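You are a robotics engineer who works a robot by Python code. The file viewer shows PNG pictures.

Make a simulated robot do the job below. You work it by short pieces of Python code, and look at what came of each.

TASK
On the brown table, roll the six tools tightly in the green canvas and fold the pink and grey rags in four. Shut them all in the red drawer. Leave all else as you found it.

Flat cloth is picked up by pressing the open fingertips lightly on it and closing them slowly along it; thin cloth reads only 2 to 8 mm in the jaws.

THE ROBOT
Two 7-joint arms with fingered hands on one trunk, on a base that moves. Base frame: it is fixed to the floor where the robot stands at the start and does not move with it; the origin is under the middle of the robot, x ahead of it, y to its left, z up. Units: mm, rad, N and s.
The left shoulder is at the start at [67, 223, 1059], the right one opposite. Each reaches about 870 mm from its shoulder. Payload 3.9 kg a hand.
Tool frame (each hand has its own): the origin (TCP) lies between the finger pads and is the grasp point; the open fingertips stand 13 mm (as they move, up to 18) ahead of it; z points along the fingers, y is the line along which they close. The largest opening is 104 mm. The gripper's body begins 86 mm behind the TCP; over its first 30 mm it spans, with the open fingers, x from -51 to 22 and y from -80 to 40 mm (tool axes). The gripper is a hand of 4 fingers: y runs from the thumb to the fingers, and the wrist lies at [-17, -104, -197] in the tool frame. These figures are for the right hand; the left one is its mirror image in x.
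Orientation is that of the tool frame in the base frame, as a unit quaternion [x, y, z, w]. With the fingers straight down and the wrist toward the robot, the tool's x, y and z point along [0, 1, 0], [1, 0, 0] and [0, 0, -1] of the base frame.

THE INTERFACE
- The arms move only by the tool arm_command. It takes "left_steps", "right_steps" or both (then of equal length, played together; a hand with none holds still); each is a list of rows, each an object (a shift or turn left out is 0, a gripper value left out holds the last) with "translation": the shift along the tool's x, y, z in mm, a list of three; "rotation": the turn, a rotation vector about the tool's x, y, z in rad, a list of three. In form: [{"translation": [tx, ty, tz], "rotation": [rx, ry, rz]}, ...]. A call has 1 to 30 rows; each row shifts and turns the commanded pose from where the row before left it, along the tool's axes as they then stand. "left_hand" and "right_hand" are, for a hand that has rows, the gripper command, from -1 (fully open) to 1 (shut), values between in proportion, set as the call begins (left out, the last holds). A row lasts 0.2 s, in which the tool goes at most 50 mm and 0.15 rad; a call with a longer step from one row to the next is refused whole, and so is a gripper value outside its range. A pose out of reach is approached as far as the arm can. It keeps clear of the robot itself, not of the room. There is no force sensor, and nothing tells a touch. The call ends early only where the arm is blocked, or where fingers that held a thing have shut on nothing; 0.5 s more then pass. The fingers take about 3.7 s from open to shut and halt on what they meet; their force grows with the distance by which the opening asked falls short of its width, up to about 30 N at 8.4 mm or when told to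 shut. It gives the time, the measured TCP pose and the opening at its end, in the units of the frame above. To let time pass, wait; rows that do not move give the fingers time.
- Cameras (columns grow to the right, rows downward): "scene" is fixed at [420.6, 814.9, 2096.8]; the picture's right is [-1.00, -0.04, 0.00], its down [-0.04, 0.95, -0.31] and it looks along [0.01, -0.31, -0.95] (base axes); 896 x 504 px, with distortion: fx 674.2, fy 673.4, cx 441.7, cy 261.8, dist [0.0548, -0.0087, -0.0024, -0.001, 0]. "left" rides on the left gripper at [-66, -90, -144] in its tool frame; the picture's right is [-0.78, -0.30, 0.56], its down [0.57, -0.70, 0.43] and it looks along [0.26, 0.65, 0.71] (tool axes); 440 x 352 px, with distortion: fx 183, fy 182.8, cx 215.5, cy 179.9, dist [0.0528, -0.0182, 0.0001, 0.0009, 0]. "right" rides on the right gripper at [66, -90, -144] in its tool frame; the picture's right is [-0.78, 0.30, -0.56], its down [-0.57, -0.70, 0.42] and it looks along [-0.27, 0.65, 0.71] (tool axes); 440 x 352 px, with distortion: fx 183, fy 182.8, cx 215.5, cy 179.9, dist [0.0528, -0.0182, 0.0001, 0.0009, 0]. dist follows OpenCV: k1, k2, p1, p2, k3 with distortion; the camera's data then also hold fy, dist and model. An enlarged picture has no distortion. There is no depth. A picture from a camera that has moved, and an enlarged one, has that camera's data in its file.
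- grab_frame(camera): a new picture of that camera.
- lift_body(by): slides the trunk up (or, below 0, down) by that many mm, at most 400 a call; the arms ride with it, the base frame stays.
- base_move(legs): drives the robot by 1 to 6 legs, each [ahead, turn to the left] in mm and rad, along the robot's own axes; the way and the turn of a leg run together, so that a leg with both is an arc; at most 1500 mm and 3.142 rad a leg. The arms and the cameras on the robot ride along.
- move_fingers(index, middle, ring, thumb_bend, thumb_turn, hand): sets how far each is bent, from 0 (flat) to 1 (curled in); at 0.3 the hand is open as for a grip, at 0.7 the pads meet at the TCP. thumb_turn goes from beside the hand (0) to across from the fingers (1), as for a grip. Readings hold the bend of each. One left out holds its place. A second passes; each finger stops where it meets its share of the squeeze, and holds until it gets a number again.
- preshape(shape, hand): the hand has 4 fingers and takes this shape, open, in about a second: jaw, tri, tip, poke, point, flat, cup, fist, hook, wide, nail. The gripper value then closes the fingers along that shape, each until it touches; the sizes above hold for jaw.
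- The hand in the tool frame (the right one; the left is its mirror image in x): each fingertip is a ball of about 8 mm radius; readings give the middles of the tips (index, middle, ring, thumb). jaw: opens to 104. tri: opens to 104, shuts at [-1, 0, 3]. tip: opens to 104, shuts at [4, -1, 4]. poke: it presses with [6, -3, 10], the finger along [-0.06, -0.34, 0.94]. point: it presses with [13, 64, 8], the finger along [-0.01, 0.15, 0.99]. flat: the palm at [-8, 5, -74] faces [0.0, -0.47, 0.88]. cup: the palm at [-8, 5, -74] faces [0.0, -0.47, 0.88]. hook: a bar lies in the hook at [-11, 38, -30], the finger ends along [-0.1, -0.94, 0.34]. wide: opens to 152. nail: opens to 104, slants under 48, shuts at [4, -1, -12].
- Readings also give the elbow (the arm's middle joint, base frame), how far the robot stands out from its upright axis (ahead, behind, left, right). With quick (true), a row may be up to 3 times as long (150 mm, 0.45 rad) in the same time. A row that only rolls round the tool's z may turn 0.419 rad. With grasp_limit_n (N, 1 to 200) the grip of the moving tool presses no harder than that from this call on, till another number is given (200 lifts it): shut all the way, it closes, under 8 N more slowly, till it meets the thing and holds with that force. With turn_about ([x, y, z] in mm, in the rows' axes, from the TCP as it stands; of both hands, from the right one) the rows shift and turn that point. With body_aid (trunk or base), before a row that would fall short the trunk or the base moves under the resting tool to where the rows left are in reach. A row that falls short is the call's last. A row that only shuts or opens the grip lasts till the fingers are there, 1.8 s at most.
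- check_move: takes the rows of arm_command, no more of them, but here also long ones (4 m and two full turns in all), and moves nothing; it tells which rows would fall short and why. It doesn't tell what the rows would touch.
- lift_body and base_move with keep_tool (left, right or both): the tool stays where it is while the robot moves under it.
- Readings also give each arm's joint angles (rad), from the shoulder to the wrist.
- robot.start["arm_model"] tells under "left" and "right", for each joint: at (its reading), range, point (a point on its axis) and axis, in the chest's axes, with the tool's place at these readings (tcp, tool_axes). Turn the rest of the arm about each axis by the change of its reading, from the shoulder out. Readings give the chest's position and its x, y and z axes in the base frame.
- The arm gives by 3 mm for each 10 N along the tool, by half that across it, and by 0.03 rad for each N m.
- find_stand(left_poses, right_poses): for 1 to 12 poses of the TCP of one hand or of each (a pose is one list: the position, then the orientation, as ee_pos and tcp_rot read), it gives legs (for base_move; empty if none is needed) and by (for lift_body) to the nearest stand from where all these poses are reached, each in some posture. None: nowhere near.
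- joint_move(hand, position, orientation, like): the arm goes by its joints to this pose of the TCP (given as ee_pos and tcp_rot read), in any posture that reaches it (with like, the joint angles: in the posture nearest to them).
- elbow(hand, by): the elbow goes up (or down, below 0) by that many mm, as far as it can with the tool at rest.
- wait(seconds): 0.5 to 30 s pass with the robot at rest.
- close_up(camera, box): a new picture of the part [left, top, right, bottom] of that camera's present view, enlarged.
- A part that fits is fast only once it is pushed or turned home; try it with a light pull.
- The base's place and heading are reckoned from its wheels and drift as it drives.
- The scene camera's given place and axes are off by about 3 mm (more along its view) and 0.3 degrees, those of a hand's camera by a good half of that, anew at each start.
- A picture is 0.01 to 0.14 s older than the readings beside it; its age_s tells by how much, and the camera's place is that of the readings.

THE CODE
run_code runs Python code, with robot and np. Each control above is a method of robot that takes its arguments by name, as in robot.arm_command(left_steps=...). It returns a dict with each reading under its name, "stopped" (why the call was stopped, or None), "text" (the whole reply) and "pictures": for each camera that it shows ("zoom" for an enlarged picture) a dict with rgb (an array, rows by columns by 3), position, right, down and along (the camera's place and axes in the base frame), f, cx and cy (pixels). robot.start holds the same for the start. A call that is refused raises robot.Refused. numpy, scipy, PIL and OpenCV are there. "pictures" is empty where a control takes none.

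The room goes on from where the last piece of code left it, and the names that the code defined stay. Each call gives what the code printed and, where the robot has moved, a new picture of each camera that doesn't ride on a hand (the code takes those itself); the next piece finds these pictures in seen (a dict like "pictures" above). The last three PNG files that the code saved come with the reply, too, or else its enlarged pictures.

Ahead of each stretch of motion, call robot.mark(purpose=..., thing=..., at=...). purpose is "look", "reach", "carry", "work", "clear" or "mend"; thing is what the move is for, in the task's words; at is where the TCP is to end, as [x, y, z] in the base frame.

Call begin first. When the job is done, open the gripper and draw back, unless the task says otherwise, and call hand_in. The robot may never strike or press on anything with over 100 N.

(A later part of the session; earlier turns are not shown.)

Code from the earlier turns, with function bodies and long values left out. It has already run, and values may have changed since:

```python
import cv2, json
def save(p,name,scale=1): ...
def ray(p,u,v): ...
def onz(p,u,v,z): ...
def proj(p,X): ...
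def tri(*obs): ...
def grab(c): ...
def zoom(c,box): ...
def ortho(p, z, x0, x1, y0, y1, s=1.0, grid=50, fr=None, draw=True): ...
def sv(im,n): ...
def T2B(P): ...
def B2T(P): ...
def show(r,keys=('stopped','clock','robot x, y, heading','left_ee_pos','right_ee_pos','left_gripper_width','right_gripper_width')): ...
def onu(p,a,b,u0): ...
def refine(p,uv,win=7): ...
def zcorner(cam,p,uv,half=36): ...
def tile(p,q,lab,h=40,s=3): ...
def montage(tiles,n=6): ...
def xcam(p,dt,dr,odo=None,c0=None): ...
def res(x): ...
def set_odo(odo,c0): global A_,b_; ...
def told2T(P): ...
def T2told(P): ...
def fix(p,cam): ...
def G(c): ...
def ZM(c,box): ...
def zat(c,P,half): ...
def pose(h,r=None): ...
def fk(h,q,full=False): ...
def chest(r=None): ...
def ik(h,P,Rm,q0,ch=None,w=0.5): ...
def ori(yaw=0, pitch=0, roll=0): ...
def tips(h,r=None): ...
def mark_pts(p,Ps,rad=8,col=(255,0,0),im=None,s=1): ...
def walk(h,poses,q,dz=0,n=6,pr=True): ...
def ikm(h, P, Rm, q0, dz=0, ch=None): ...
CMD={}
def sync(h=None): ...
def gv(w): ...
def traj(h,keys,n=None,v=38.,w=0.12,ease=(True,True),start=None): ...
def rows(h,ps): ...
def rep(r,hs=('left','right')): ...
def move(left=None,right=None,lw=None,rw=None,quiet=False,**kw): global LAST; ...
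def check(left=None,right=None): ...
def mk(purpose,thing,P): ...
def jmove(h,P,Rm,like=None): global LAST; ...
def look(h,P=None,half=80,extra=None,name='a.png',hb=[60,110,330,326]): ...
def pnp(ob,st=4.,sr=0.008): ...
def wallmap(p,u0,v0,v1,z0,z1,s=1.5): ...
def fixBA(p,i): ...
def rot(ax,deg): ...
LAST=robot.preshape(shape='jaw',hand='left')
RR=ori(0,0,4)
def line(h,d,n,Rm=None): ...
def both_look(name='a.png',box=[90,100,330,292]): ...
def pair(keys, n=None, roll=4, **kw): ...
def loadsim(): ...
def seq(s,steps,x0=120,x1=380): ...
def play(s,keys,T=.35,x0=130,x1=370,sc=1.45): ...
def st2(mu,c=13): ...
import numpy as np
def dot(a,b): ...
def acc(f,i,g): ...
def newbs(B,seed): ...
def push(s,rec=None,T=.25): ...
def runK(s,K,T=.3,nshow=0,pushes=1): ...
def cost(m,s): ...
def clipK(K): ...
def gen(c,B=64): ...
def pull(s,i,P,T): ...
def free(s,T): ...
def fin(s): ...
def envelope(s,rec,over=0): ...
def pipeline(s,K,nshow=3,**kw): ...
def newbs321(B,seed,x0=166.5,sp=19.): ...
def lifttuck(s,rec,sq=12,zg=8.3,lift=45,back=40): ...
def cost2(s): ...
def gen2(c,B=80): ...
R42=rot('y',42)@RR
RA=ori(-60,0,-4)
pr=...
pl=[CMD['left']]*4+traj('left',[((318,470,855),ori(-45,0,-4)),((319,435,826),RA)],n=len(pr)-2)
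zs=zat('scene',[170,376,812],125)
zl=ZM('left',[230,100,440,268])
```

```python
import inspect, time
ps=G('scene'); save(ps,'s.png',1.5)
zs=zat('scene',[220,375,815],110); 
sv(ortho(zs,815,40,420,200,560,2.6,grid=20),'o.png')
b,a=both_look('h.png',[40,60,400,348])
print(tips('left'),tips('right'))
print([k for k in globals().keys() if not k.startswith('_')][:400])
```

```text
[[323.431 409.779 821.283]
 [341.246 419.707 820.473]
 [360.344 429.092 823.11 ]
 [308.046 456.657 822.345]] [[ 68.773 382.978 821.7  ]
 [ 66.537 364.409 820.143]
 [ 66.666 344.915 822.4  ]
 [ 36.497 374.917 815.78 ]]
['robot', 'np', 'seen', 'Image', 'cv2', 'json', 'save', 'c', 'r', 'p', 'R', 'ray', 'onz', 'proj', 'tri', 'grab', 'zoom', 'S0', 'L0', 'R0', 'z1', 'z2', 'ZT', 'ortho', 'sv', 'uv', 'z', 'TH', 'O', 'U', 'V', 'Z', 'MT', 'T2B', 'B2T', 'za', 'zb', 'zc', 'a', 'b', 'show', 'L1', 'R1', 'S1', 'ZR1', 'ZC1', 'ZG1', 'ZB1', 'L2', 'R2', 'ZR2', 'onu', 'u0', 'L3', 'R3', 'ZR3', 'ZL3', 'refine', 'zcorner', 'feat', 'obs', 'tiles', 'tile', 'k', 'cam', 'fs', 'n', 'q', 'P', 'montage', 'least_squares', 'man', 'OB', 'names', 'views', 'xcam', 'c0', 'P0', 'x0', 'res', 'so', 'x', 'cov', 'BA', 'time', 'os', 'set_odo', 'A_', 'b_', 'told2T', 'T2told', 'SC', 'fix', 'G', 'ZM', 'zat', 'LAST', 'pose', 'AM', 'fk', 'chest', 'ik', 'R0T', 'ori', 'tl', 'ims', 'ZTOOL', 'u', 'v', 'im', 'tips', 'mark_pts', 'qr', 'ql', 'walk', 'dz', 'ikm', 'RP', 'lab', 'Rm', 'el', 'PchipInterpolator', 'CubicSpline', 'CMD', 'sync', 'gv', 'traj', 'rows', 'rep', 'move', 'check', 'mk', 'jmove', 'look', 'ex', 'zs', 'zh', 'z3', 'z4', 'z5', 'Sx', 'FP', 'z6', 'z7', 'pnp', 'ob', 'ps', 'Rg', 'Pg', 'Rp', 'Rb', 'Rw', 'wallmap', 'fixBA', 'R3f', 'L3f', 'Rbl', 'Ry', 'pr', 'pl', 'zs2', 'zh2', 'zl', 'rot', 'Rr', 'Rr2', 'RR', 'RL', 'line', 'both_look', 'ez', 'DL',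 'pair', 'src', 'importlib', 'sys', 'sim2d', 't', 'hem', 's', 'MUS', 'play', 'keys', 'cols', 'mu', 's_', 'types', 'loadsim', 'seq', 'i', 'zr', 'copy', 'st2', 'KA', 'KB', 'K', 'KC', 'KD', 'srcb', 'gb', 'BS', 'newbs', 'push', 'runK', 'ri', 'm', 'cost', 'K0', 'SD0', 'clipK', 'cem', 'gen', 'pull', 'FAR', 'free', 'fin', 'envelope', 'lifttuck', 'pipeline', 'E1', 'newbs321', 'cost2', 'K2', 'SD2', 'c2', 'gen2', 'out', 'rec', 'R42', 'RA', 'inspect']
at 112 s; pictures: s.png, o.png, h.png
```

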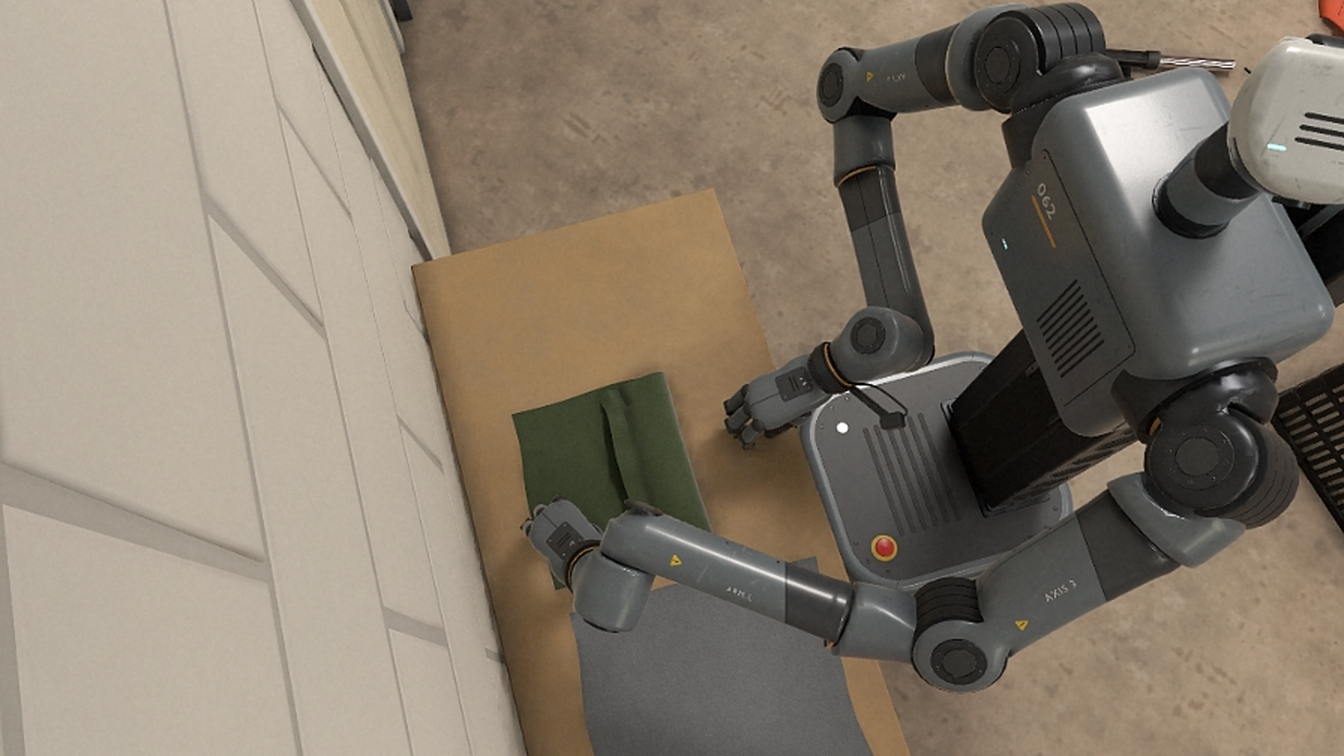

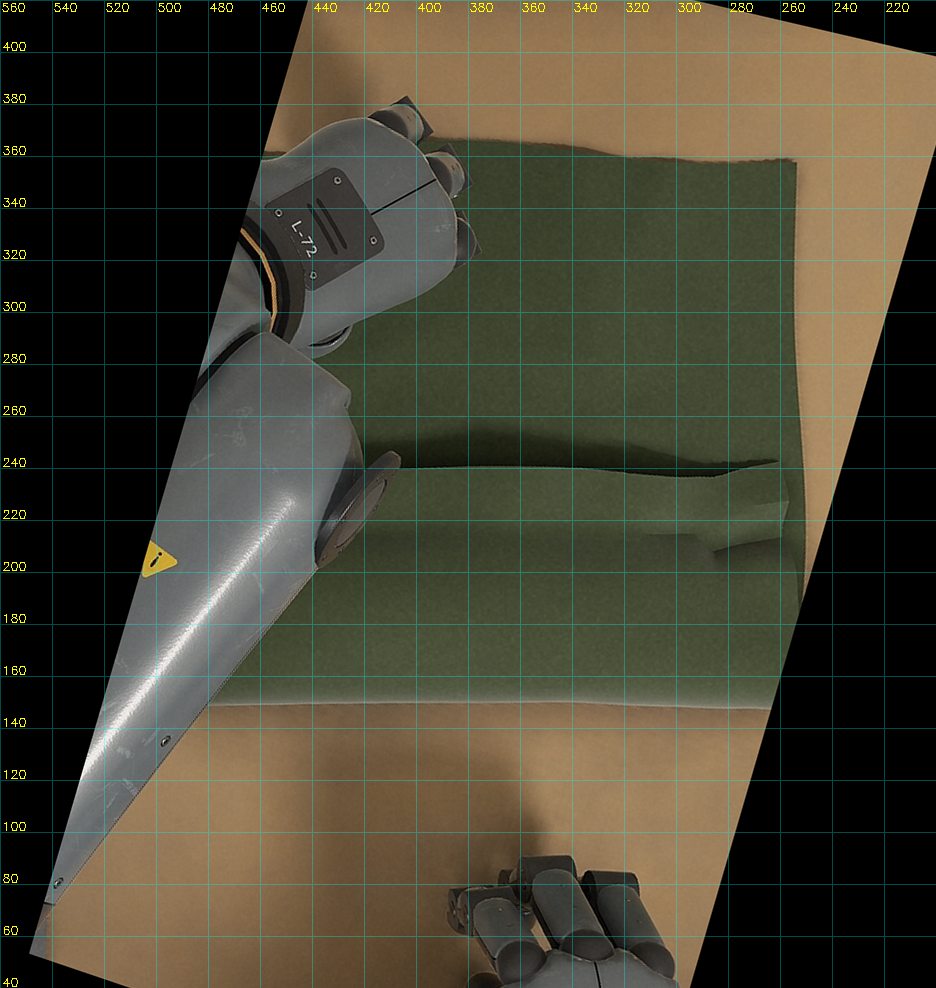

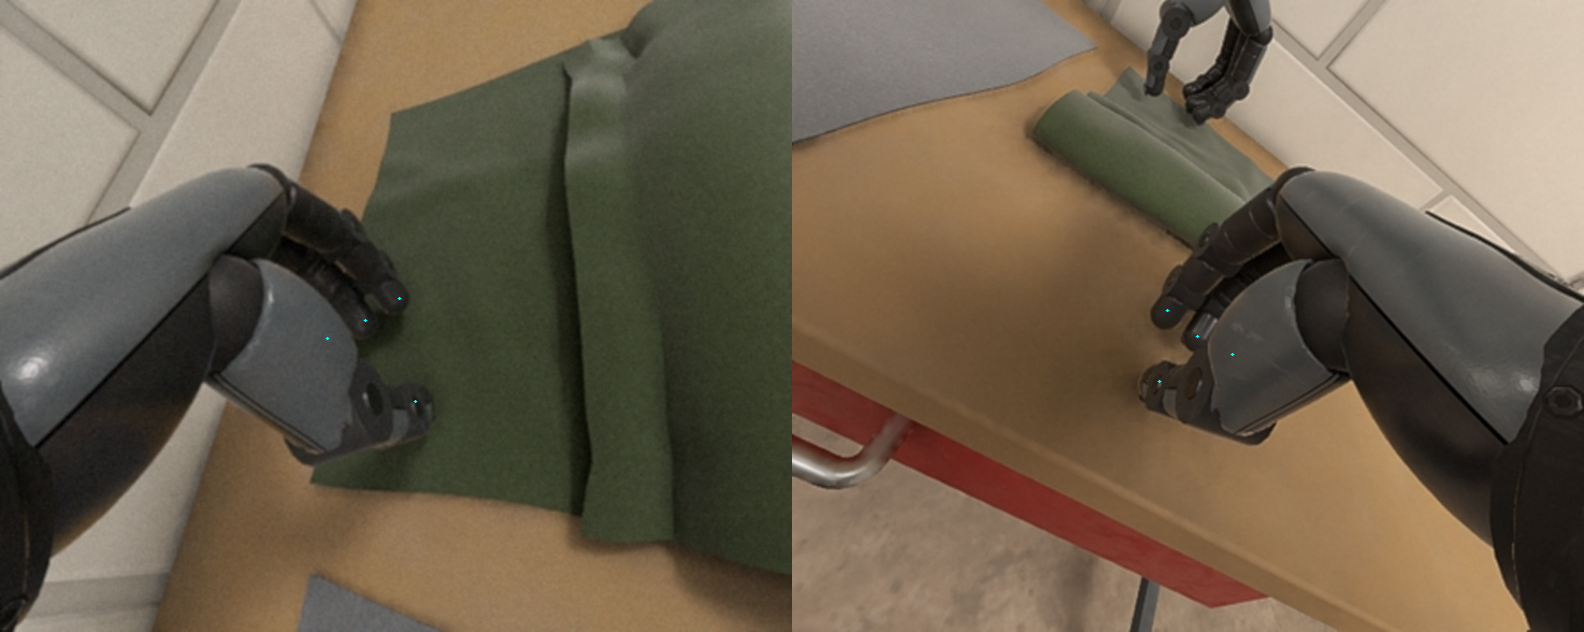

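```python
R42=rot('y',42)@RR
pr=traj('right',[([85,376,862],rot('y',0)@RR),([160,376,885],rot('y',22)@RR),([228,376,868],rot('y',38)@RR),([238,376,833],R42)],v=34,w=0.11)
pl=traj('left',[([320,482,836],RA)],n=5)
print(len(pr))
r=check(pl,pr)
```

```text
11
every row is in reach
left fingertips at the last pose, as now bent (base frame): [[513.0, 631.0, 832.0], [526.0, 647.0, 831.0], [540.0, 662.0, 833.0], [481.0, 670.0, 833.0]]
right fingertips at the last pose, as now bent (base frame): [[464.0, 536.0, 820.0], [469.0, 518.0, 820.0], [478.0, 500.0, 822.0], [445.0, 521.0, 842.0]]
at 112 s; pictures: scene
```

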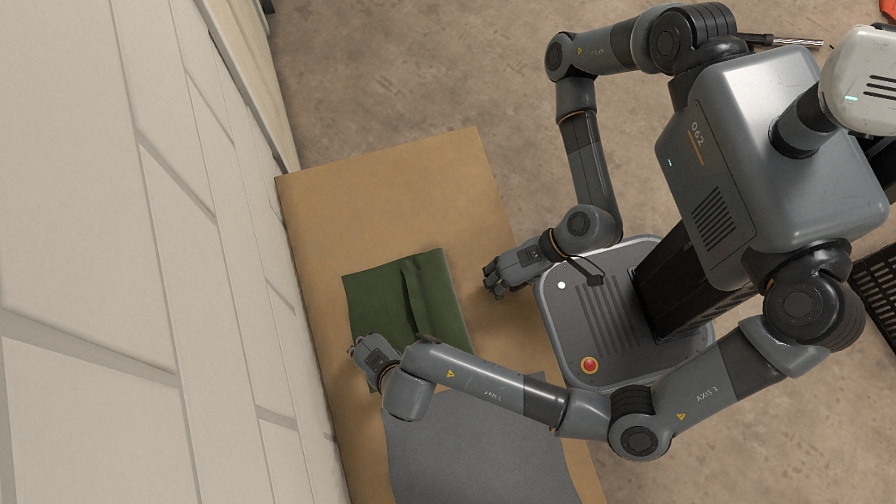

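```python
mk('mend','green canvas',[238,376,833])
r=move(left=pl,right=pr,rw=36)
print(tips('right'))
b=ZM('left',[170,60,400,244]); a=ZM('right',[90,100,330,292])
sv(np.hstack([mark_pts(b,tips('right'),0.5,s=1.8,col=(0,255,255)),mark_pts(a,tips('right'),0.5,s=1.8,col=(0,255,255))]),'h.png')
```

```text
t 114.6 stopped None
  left [320.9 482.1 835.6] err [ 0.9  0.1 -0.4] [ 0.2  0.1 -0. ] w 33.7 q [ 0.78  0.53 -0.65  1.24  1.24 -1.09 -0.53] 
    tips [[324.3, 456.7, 831.6], [342.2, 466.6, 830.8], [361.3, 476.0, 833.4], [309.0, 503.6, 832.6]]
  right [237.9 375.7 833.3] err [-0.1 -0.3  0.3] [ 0.2 -0.2  0.2] w 34.6 q [ 0.98  0.22 -0.83  1.03  0.96 -1.6   0.82] 
    tips [[254.2, 385.1, 813.9], [253.6, 365.4, 812.6], [256.1, 343.3, 814.4], [216.4, 375.3, 848.7]]
[[254.16  385.075 813.948]
 [253.619 365.426 812.583]
 [256.052 343.268 814.373]
 [216.378 375.321 848.728]]
at 115 s; pictures: scene, h.png
```

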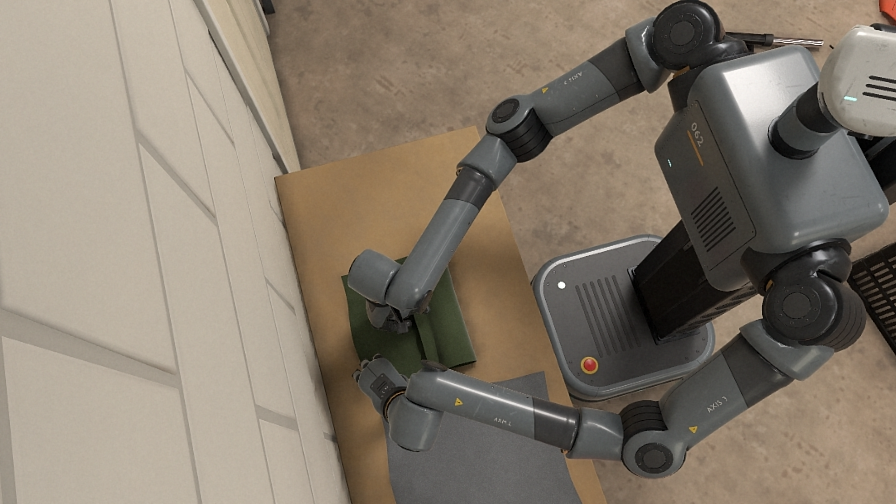

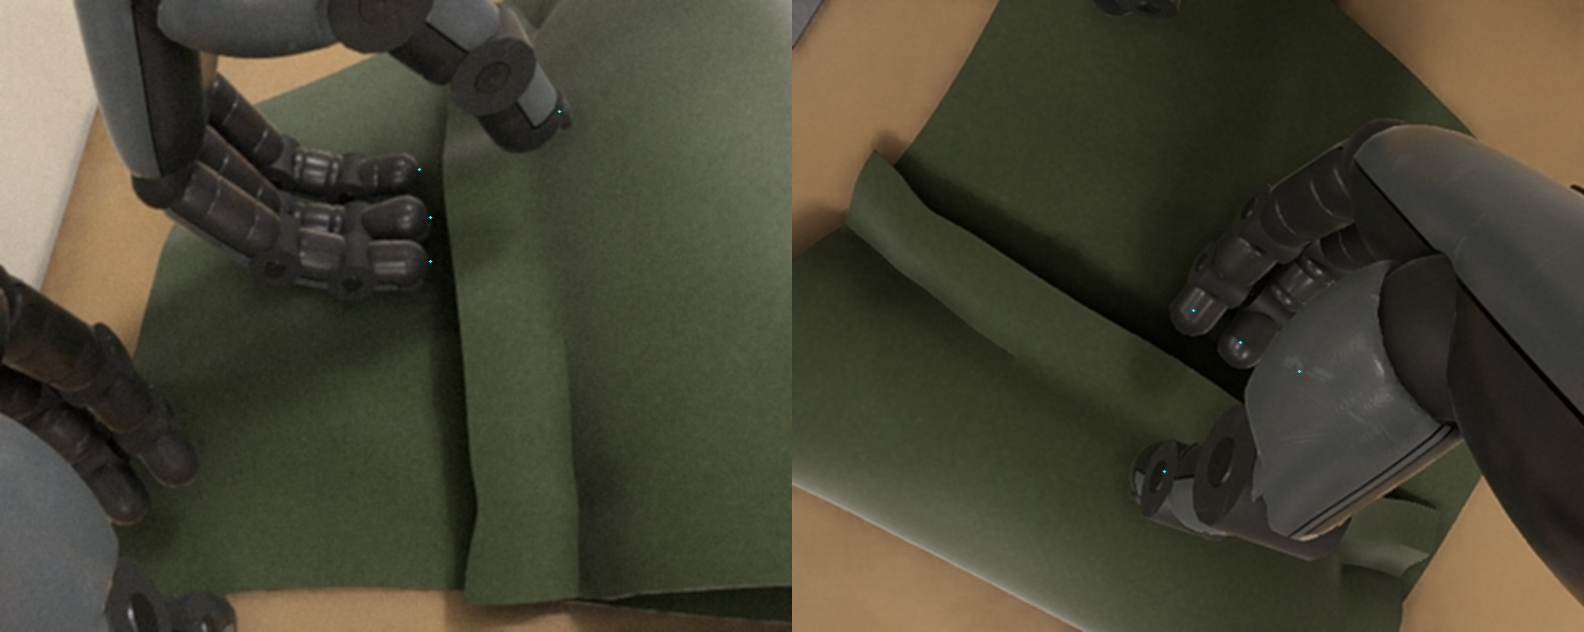

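```python
off=np.array([-15.9,0,20.3])
def fp(u,z): return np.array([u,376,z])+off
pr=traj('right',[(fp(246,810.5),R42),(fp(240.5,812),R42),(fp(236.5,821),R42),(fp(229,827.5),R42),(fp(221,829.5),R42)],n=6)
mk('mend','green canvas',pr[-1][0])
r=move(right=pr)
b=ZM('left',[170,60,400,244]); a=ZM('right',[90,100,330,292])
sv(np.hstack([mark_pts(b,tips('right'),0.5,s=1.8,col=(0,255,255)),mark_pts(a,tips('right'),0.5,s=1.8,col=(0,255,255))]),'h.png')
```

```text
t 116.1 stopped None
  right [205.2 375.5 849.9] err [ 0.1 -0.5  0.1] [ 0.3 -0.4  0.1] w 34.6 q [ 0.88  0.29 -0.81  1.29  0.93 -1.7   0.92] 
    tips [[221.6, 384.9, 830.6], [221.0, 365.3, 829.2], [223.4, 343.1, 831.0], [183.7, 375.2, 865.3]]
at 116 s; pictures: scene, h.png
```

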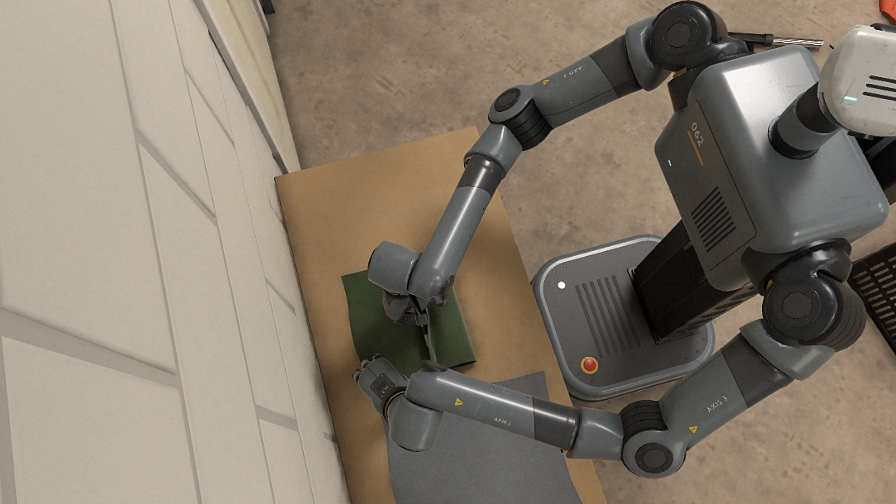

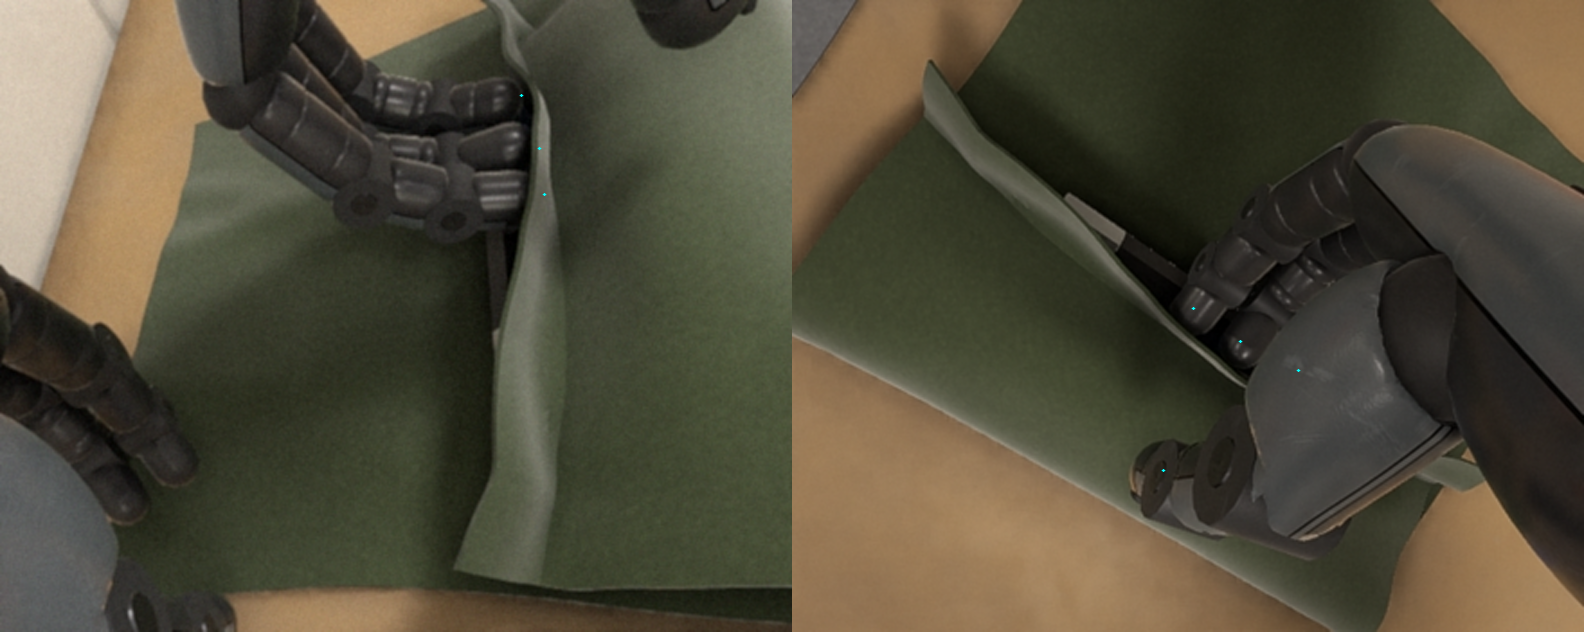

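```python
def onv(p,u,v,V):
    o,d=ray(p,u,v); return o+d*(V-o[1])/d[1]
def curve_tri(pa,ptsa,pb,ptsb,s=1.8,dpb=np.zeros(3)):
    # polyline in a and b -> 3D by closest rays
    ta=np.array(ptsa,float)/s;tb=np.array(ptsb,float)/s
    tt=np.linspace(0,len(tb)-1,300);B=np.stack([np.interp(tt,np.arange(len(tb)),tb[:,i]) for i in (0,1)],1)
    pb=dict(pb);pb['position']=pb['position']+dpb
    out=[]
    for q in ta:
        best=None
        for w in B:
            X,e=tri((pa,*q),(pb,*w))
            o,d=ray(pa,*q);ee=np.linalg.norm(np.cross(X-o,d))
            if best is None or ee<best[0]: best=(ee,X)
        out.append(np.r_[best[1],best[0]])
    return np.round(out,1)
print(b['position'],a['position'])
zr=ZM('right',[150,140,250,220]); zl=ZM('left',[280,70,380,150])
sv(np.hstack([mark_pts(zl,tips('right'),0.5,s=1.8,col=(0,255,255)),mark_pts(zr,tips('right'),0.5,s=1.8,col=(0,255,255))]),'h.png')
print(curve_tri(a,[(143,62),(200,135),(275,203),(340,275),(395,338),(452,385)],b,[(456,568),(490,470),(497,360),(515,265),(528,190),(533,100),(505,45)],dpb=np.array([-6,0,0])))
```

```text
[228.556 531.54  983.7  ] [ 236.106  430.011 1020.4  ]
[[240.6 485.5 837.3   0. ]
 [232.6 461.6 844.    0. ]
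 [228.3 435.1 843.9   0. ]
 [221.6 409.1 848.7   0. ]
 [218.  392.2 874.3   0. ]
 [213.3 361.2 843.6   2. ]]
at 116 s; pictures: h.png
```

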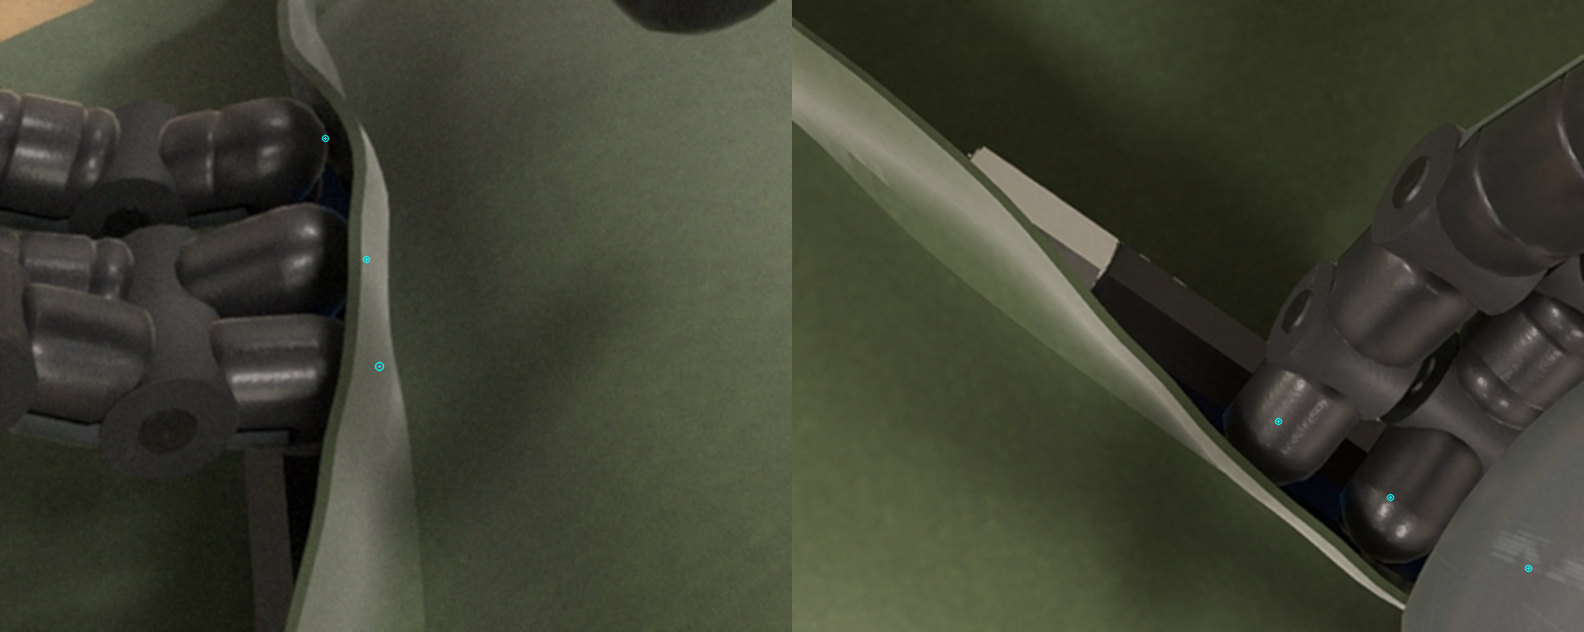

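```python
R30=rot('y',30)@RR
pr=traj('right',[([214.5,376,839.5],R30)],n=6,ease=(False,False))
mk('mend','green canvas',pr[-1][0])
r=move(right=pr+[pr[-1]],rw=0,grasp_limit_n=12)
t=tips('right');print(np.linalg.norm(t[:3]-t[3],axis=1))
zr=ZM('right',[130,140,270,252]); zl=ZM('left',[250,60,390,172])
sv(np.hstack([mark_pts(zl,tips('right'),0.5,s=1.8,col=(0,255,255)),mark_pts(zr,tips('right'),0.5,s=1.8,col=(0,255,255))]),'h.png')
```

```text
t 118.4 stopped None
  right [214.4 375.1 839.5] err [-0.1 -0.9  0. ] [ 0.2 -0.2  0.1] w 0.0 q [ 0.8   0.35 -0.86  1.46  0.76 -1.58  0.98] 
    tips [[214.2, 382.3, 835.2], [214.8, 363.8, 834.2], [213.8, 346.6, 835.6], [204.4, 375.1, 840.9]]
[13.493 16.704 30.428]
at 118 s; pictures: scene, h.png
```

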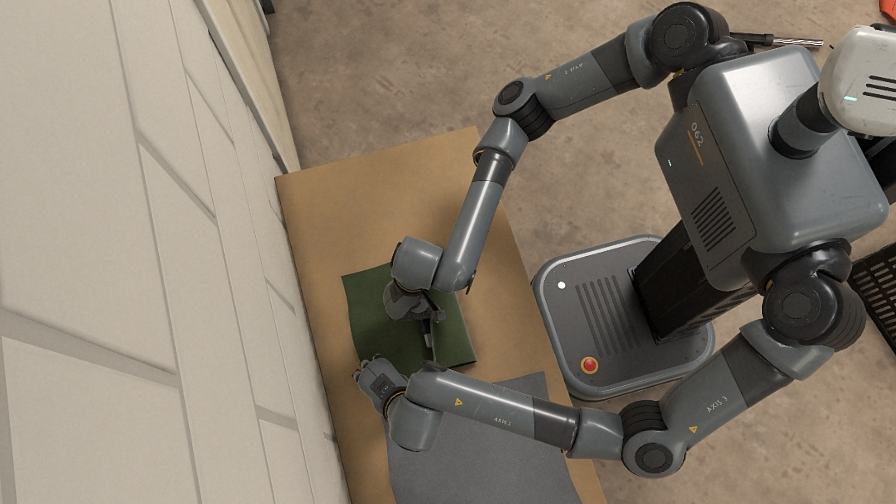

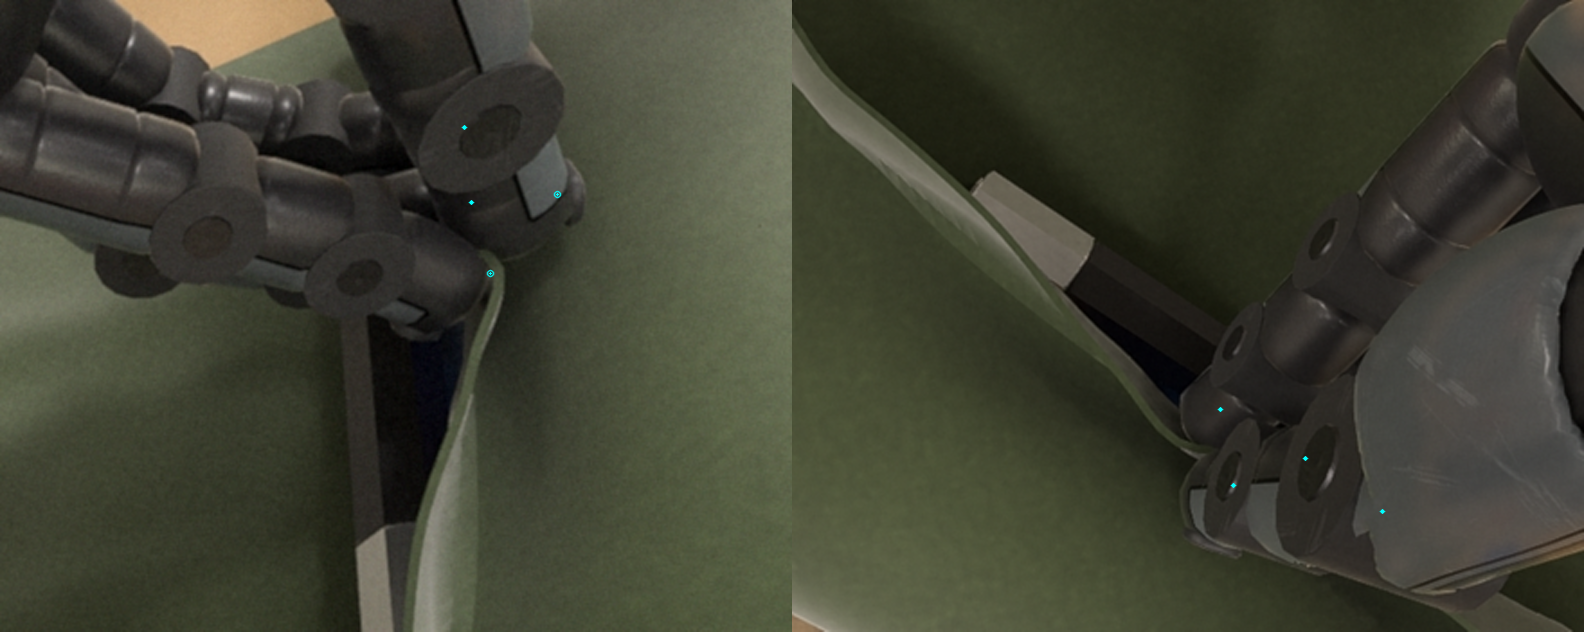

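```python
pr=traj('right',[([212,376,862],rot('y',27)@RR),([197,376,890],rot('y',20)@RR),([155,376,908],rot('y',8)@RR),([98,376,892],rot('y',-4)@RR),([63,376,852],rot('y',-10)@RR),([52,376,826],rot('y',-12)@RR)],v=26)
pl=[CMD['left']]*4+traj('left',[([320,432,824],RA)],n=len(pr)-4)
mk('mend','green canvas',pr[-1][0])
r=move(left=pl,right=pr)
zs=zat('scene',[180,375,815],110); 
sv(ortho(zs,812,20,400,220,540,2.6,grid=20),'o.png')
b,a=both_look('h.png',[40,60,400,348])
```

```text
t 121.2 stopped None
  left [321.3 431.7 823. ] err [ 1.3 -0.3 -1. ] [ 0.3  0.2 -0. ] w 33.7 q [ 0.83  0.43 -0.71  1.17  1.18 -1.04 -0.48] 
    tips [[324.7, 406.3, 818.9], [342.6, 416.3, 818.1], [361.7, 425.6, 820.7], [309.4, 453.2, 820.1]]
  right [ 52.2 375.  825.1] err [ 0.2 -1.  -0.9] [0.  0.1 0.1] w 0.0 q [ 0.33  0.68 -1.36  2.17 -0.41 -1.41  1.56] 
    tips [[51.7, 382.6, 822.6], [57.1, 364.9, 820.4], [54.2, 346.5, 821.8], [45.8, 372.0, 819.2]]
at 121 s; pictures: scene, o.png, h.png
```

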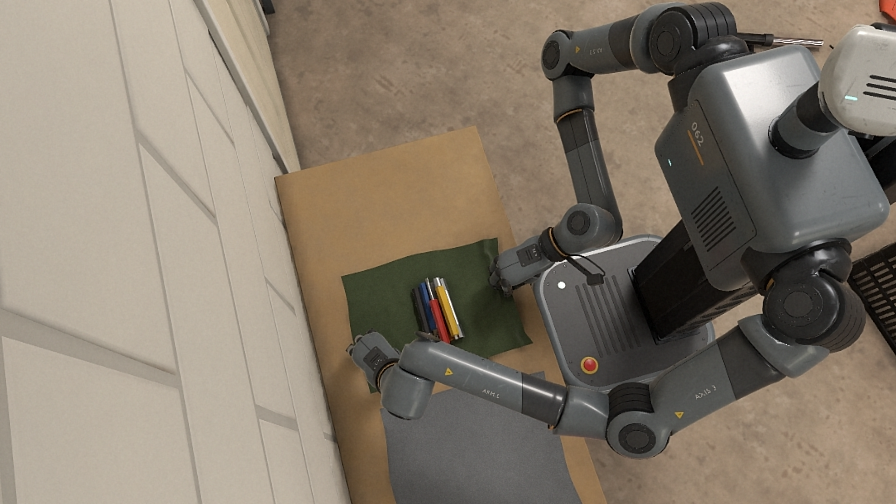

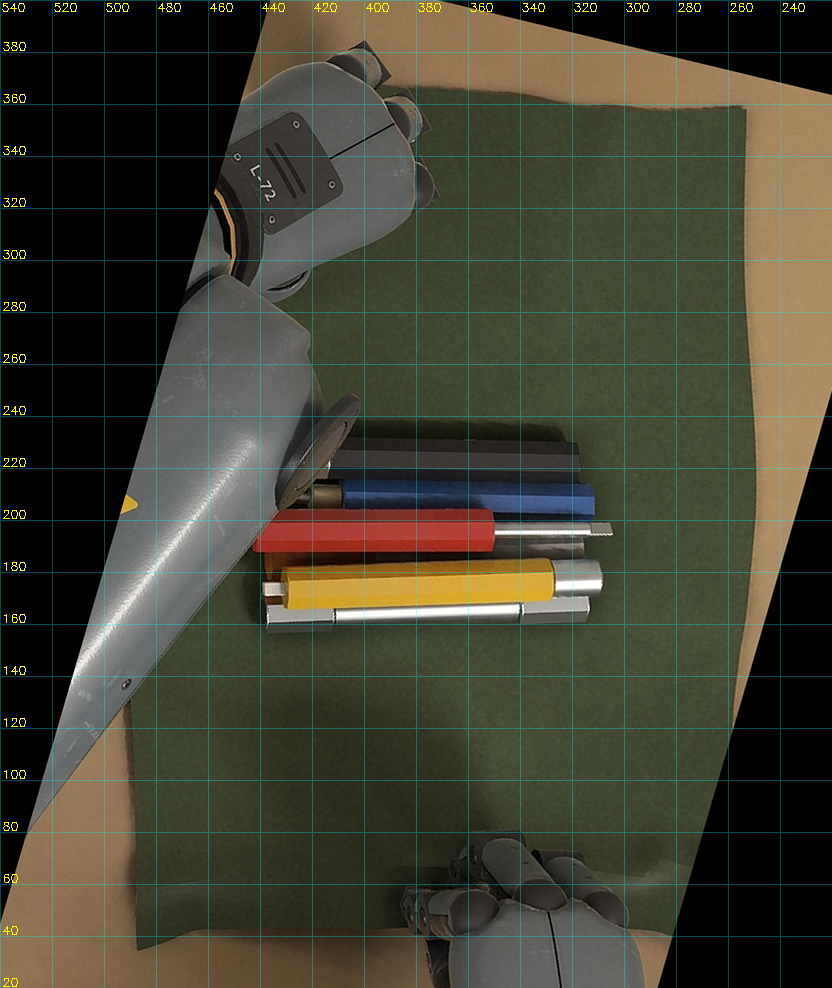

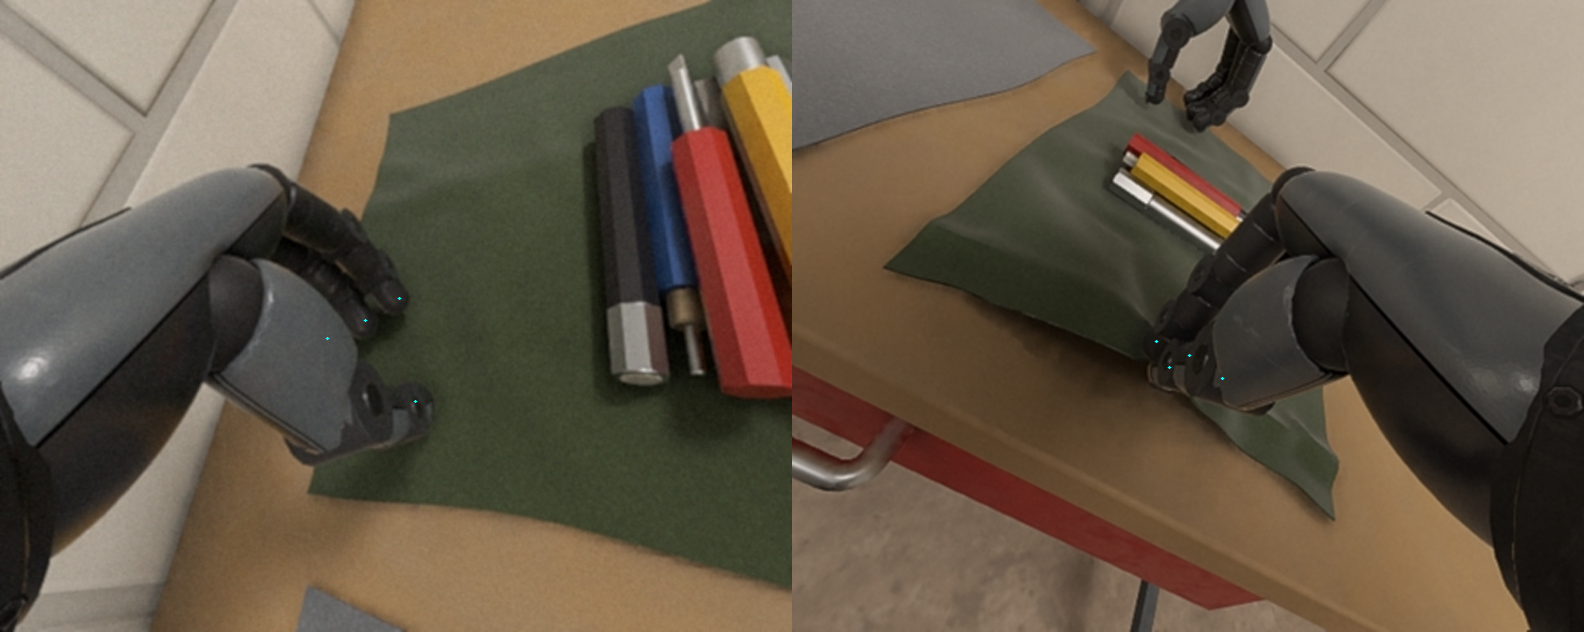

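```python
print({h:[np.round(j['range'],2).tolist() for j in robot.start['arm_model'][h]['joints']] if 'joints' in robot.start['arm_model'][h] else robot.start['arm_model'][h] for h in ['right']})
pr=traj('right',[([55,376,822],rot('y',5)@RR),([63,376,819.5],rot('y',25)@RR),([72,376,818],rot('y',44)@RR)],w=0.13)
print(len(pr));r=check(None,pr)
zr=ZM('right',[40,130,360,348]);save(zr,'h.png',2)
```

```text
{'right': {'at': [1.62734, 0.72222, -1.11038, 1.77465, -1.99002, 1.60832, -1.79559], 'range': [[-1.15192, 2.96706], [-0.40143, 2.56563], [-2.56563, 2.56563], [0.03491, 2.51327], [-2.86234, 2.86234], [-2.00713, 2.00713], [-3.00197, 3.00197]], 'point': [[69.8, -153.7, 0.1], [90.4, -216.8, 20.8], [169.4, -249.4, 35.6], [363.9, -298.3, 76.1], [408.9, -197.4, 100.1], [395.4, 42.0, 102.2], [428.3, 42.3, 58.1]], 'axis': [[0.0, -0.9554, 0.2954], [0.0566, -0.2949, -0.9539], [0.9107, -0.3763, 0.1704], [-0.2325, -0.1261, 0.9644], [0.15, 0.9751, 0.1636], [-0.7831, 0.2182, -0.5823], [0.5974, 0.0042, -0.8019]], 'slides': [False, False, False, False, False, False, False], 'tcp': [498.7, 59.6, -94.9], 'tool_axes': [[-0.0064, 1.0, 0.0005], [1.0, 0.0064, -0.0055], [-0.0055, 0.0005, -1.0]]}}
10
every row is in reach
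right fingertips at the last pose, as now bent (base frame): [[297.0, 476.0, 816.0], [305.0, 459.0, 811.0], [310.0, 442.0, 815.0], [295.0, 464.0, 820.0]]
at 121 s; pictures: scene, h.png
```

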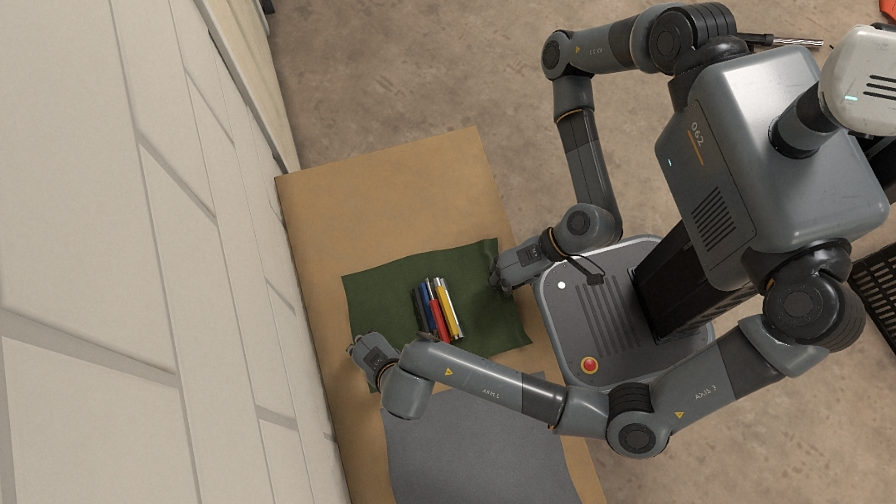

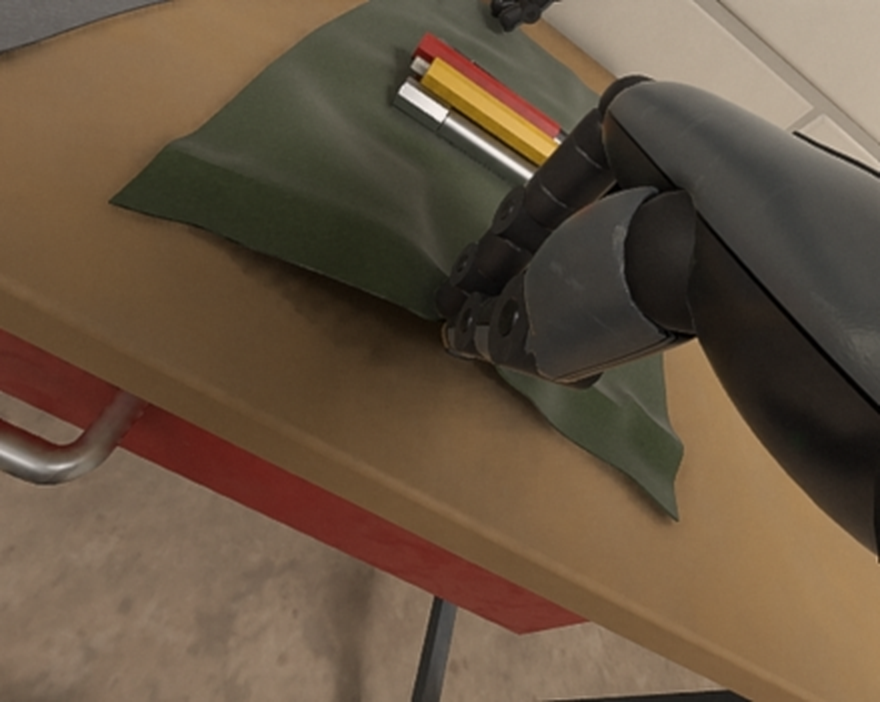

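```python
mk('mend','black tool',[165,386,828])
R5=rot('y',4)@RR
def fq(u,z,w,Rm,v=386): # TCP for the middle fingertip's centre at (u,z)
    d=Rm@np.array([-11,w/2+8,4.]);return np.array([u-d[0],v,z-d[2]])
pr=[CMD['right']]+traj('right',[([52,376,832],rot('y',-12)@RR),([70,378,862],rot('y',-6)@RR),([125,384,872],rot('y',0)@RR),(fq(218,852,90,R5),R5),(fq(218,832,90,R5),R5)],n=13)
pl=traj('left',[([319,432,813],RA)],n=8)
r=move(left=pl,right=pr,rw=90,grasp_limit_n=12)
b=ZM('left',[210,60,440,244]); zs=zat('scene',[180,375,815],70)
sv(np.hstack([mark_pts(b,tips('right'),0.5,s=1.8,col=(0,255,255)),mark_pts(zs,tips('right'),0.5,s=634/504,col=(0,255,255))[:633]]),'h.png')
```

```text
t 125.0 stopped None
  left [320.2 432.5 814.1] err [1.2 0.5 1.1] [ 0.1 -0.2 -0. ] w 34.0 q [ 0.82  0.42 -0.71  1.15  1.18 -1.02 -0.49] 
    tips [[323.7, 407.1, 810.1], [341.5, 417.1, 809.4], [360.6, 426.5, 812.1], [308.3, 454.0, 811.1]]
  right [165.4 385.4 840.4] err [-0.1 -0.6 -0. ] [ 0.2 -0.   0.2] w 90.1 q [ 0.57  0.53 -1.07  1.92  0.22 -1.42  1.28] 
    tips [[217.5, 398.4, 833.4], [217.7, 375.0, 832.5], [218.3, 351.0, 834.4], [111.1, 385.5, 840.8]]
Traceback (most recent call last):
  File "code85", line 9, in <module>
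    sv(np.hstack([mark_pts(b,tips('right'),0.5,s=1.8,col=(0,255,255)),mark_pts(zs,tips('right'),0.5,s=634/504,col=(0,255,255))[:633]]),'h.png')
       ~~~~~~~~~^^^^^^^^^^^^^^^^^^^^^^^^^^^^^^^^^^^^^^^^^^^^^^^^^^^^^^^^^^^^^^^^^^^^^^^^^^^^^^^^^^^^^^^^^^^^^^^^^^^^^^^^^^^^^^^^^^^^^^
ValueError: all the input array dimensions except for the concatenation axis must match exactly, but along dimension 0, the array at index 0 has size 632 and the array at index 1 has size 633
at 125 s; pictures: scene, 345_zoom.png, 347_zoom.png
```

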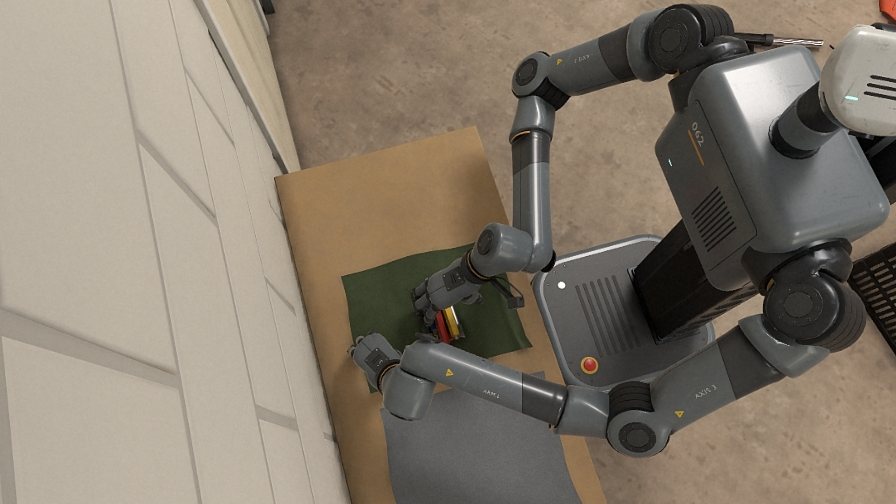

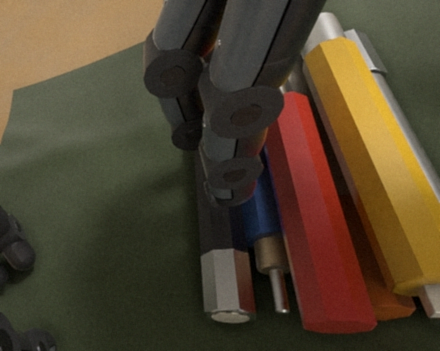

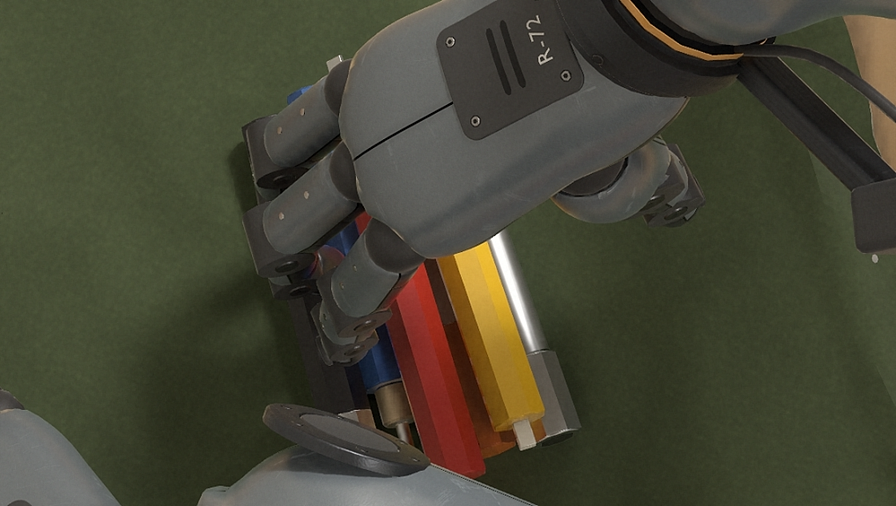

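```python
def cat(ims,name='h.png',H=620):
    ims=[cv2.resize(np.ascontiguousarray(np.asarray(i).astype(np.uint8)),(int(i.shape[1]*H/i.shape[0]),H),interpolation=cv2.INTER_CUBIC) for i in ims]
    sv(np.hstack(ims),name)
def mt(p,hs=('right',),ex=None,s=1.8):
    im=mark_pts(p,np.vstack([tips(h) for h in hs]),0.5,s=s,col=(0,255,255))
    if ex is not None: mark_pts(p,ex,0.4,(255,0,255),im,s=s)
    return im
a=ZM('right',[110,90,290,234])
ex=[[u,v,z] for u,z in[(223,818),(206.5,818),(196,832),(176,832)] for v in (400,420,438)]
cat([mt(a,ex=ex),mt(G('right'))])
```

```text
at 125 s; pictures: h.png
```

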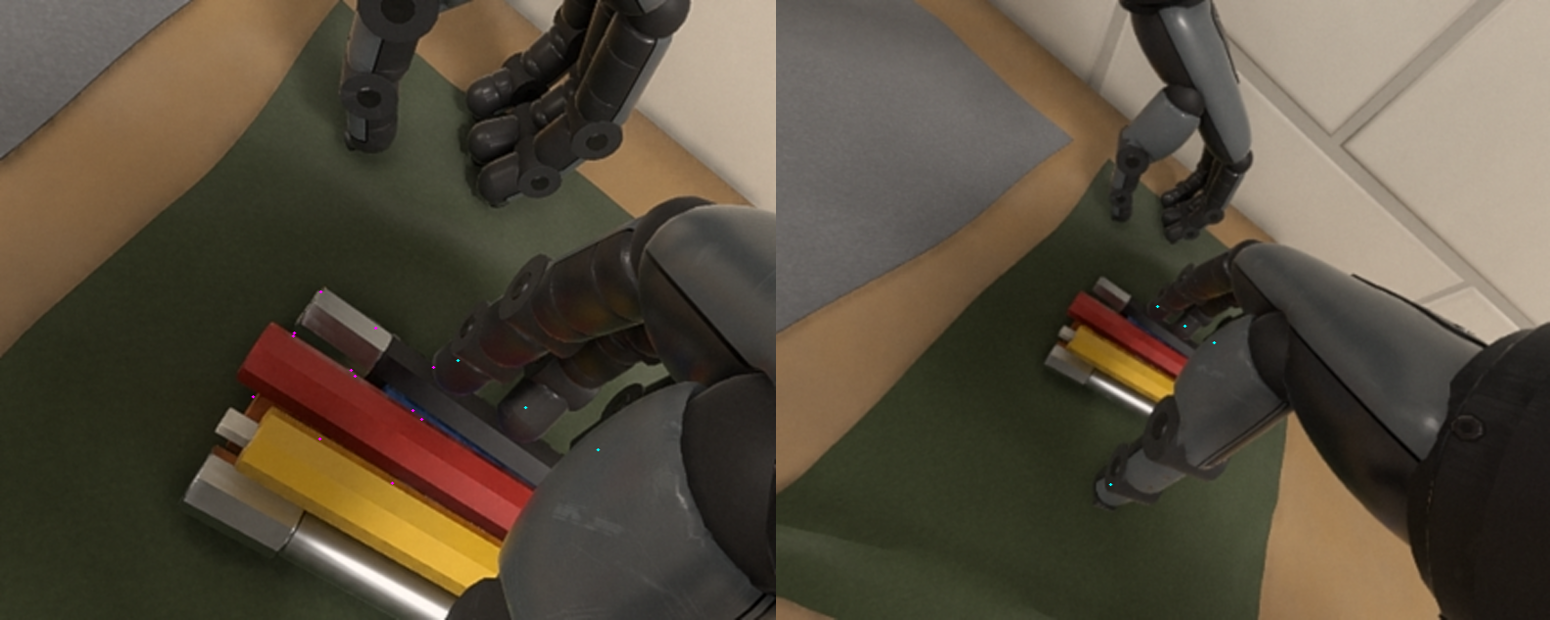

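```python
pr=traj('right',[(fq(217.5,824,90,R5),R5),(fq(223,822.5,90,R5),R5),(fq(236,822.5,90,R5),R5),(fq(250,821.5,90,R5),R5)],n=8)
mk('mend','black tool',pr[-1][0])
r=move(right=pr)
b=ZM('left',[210,60,440,244]); a=ZM('right',[110,90,290,234])
cat([mt(b),mt(a)])
```

```text
t 127.1 stopped None
  right [197.1 385.1 829.7] err [-0.4 -0.9 -0.2] [ 0.2 -0.   0.2] w 89.8 q [ 0.61  0.49 -1.05  1.8   0.25 -1.35  1.25] 
    tips [[249.2, 398.2, 822.7], [249.4, 374.8, 821.8], [250.0, 350.8, 823.7], [142.8, 385.3, 830.1]]
at 127 s; pictures: scene, h.png
```

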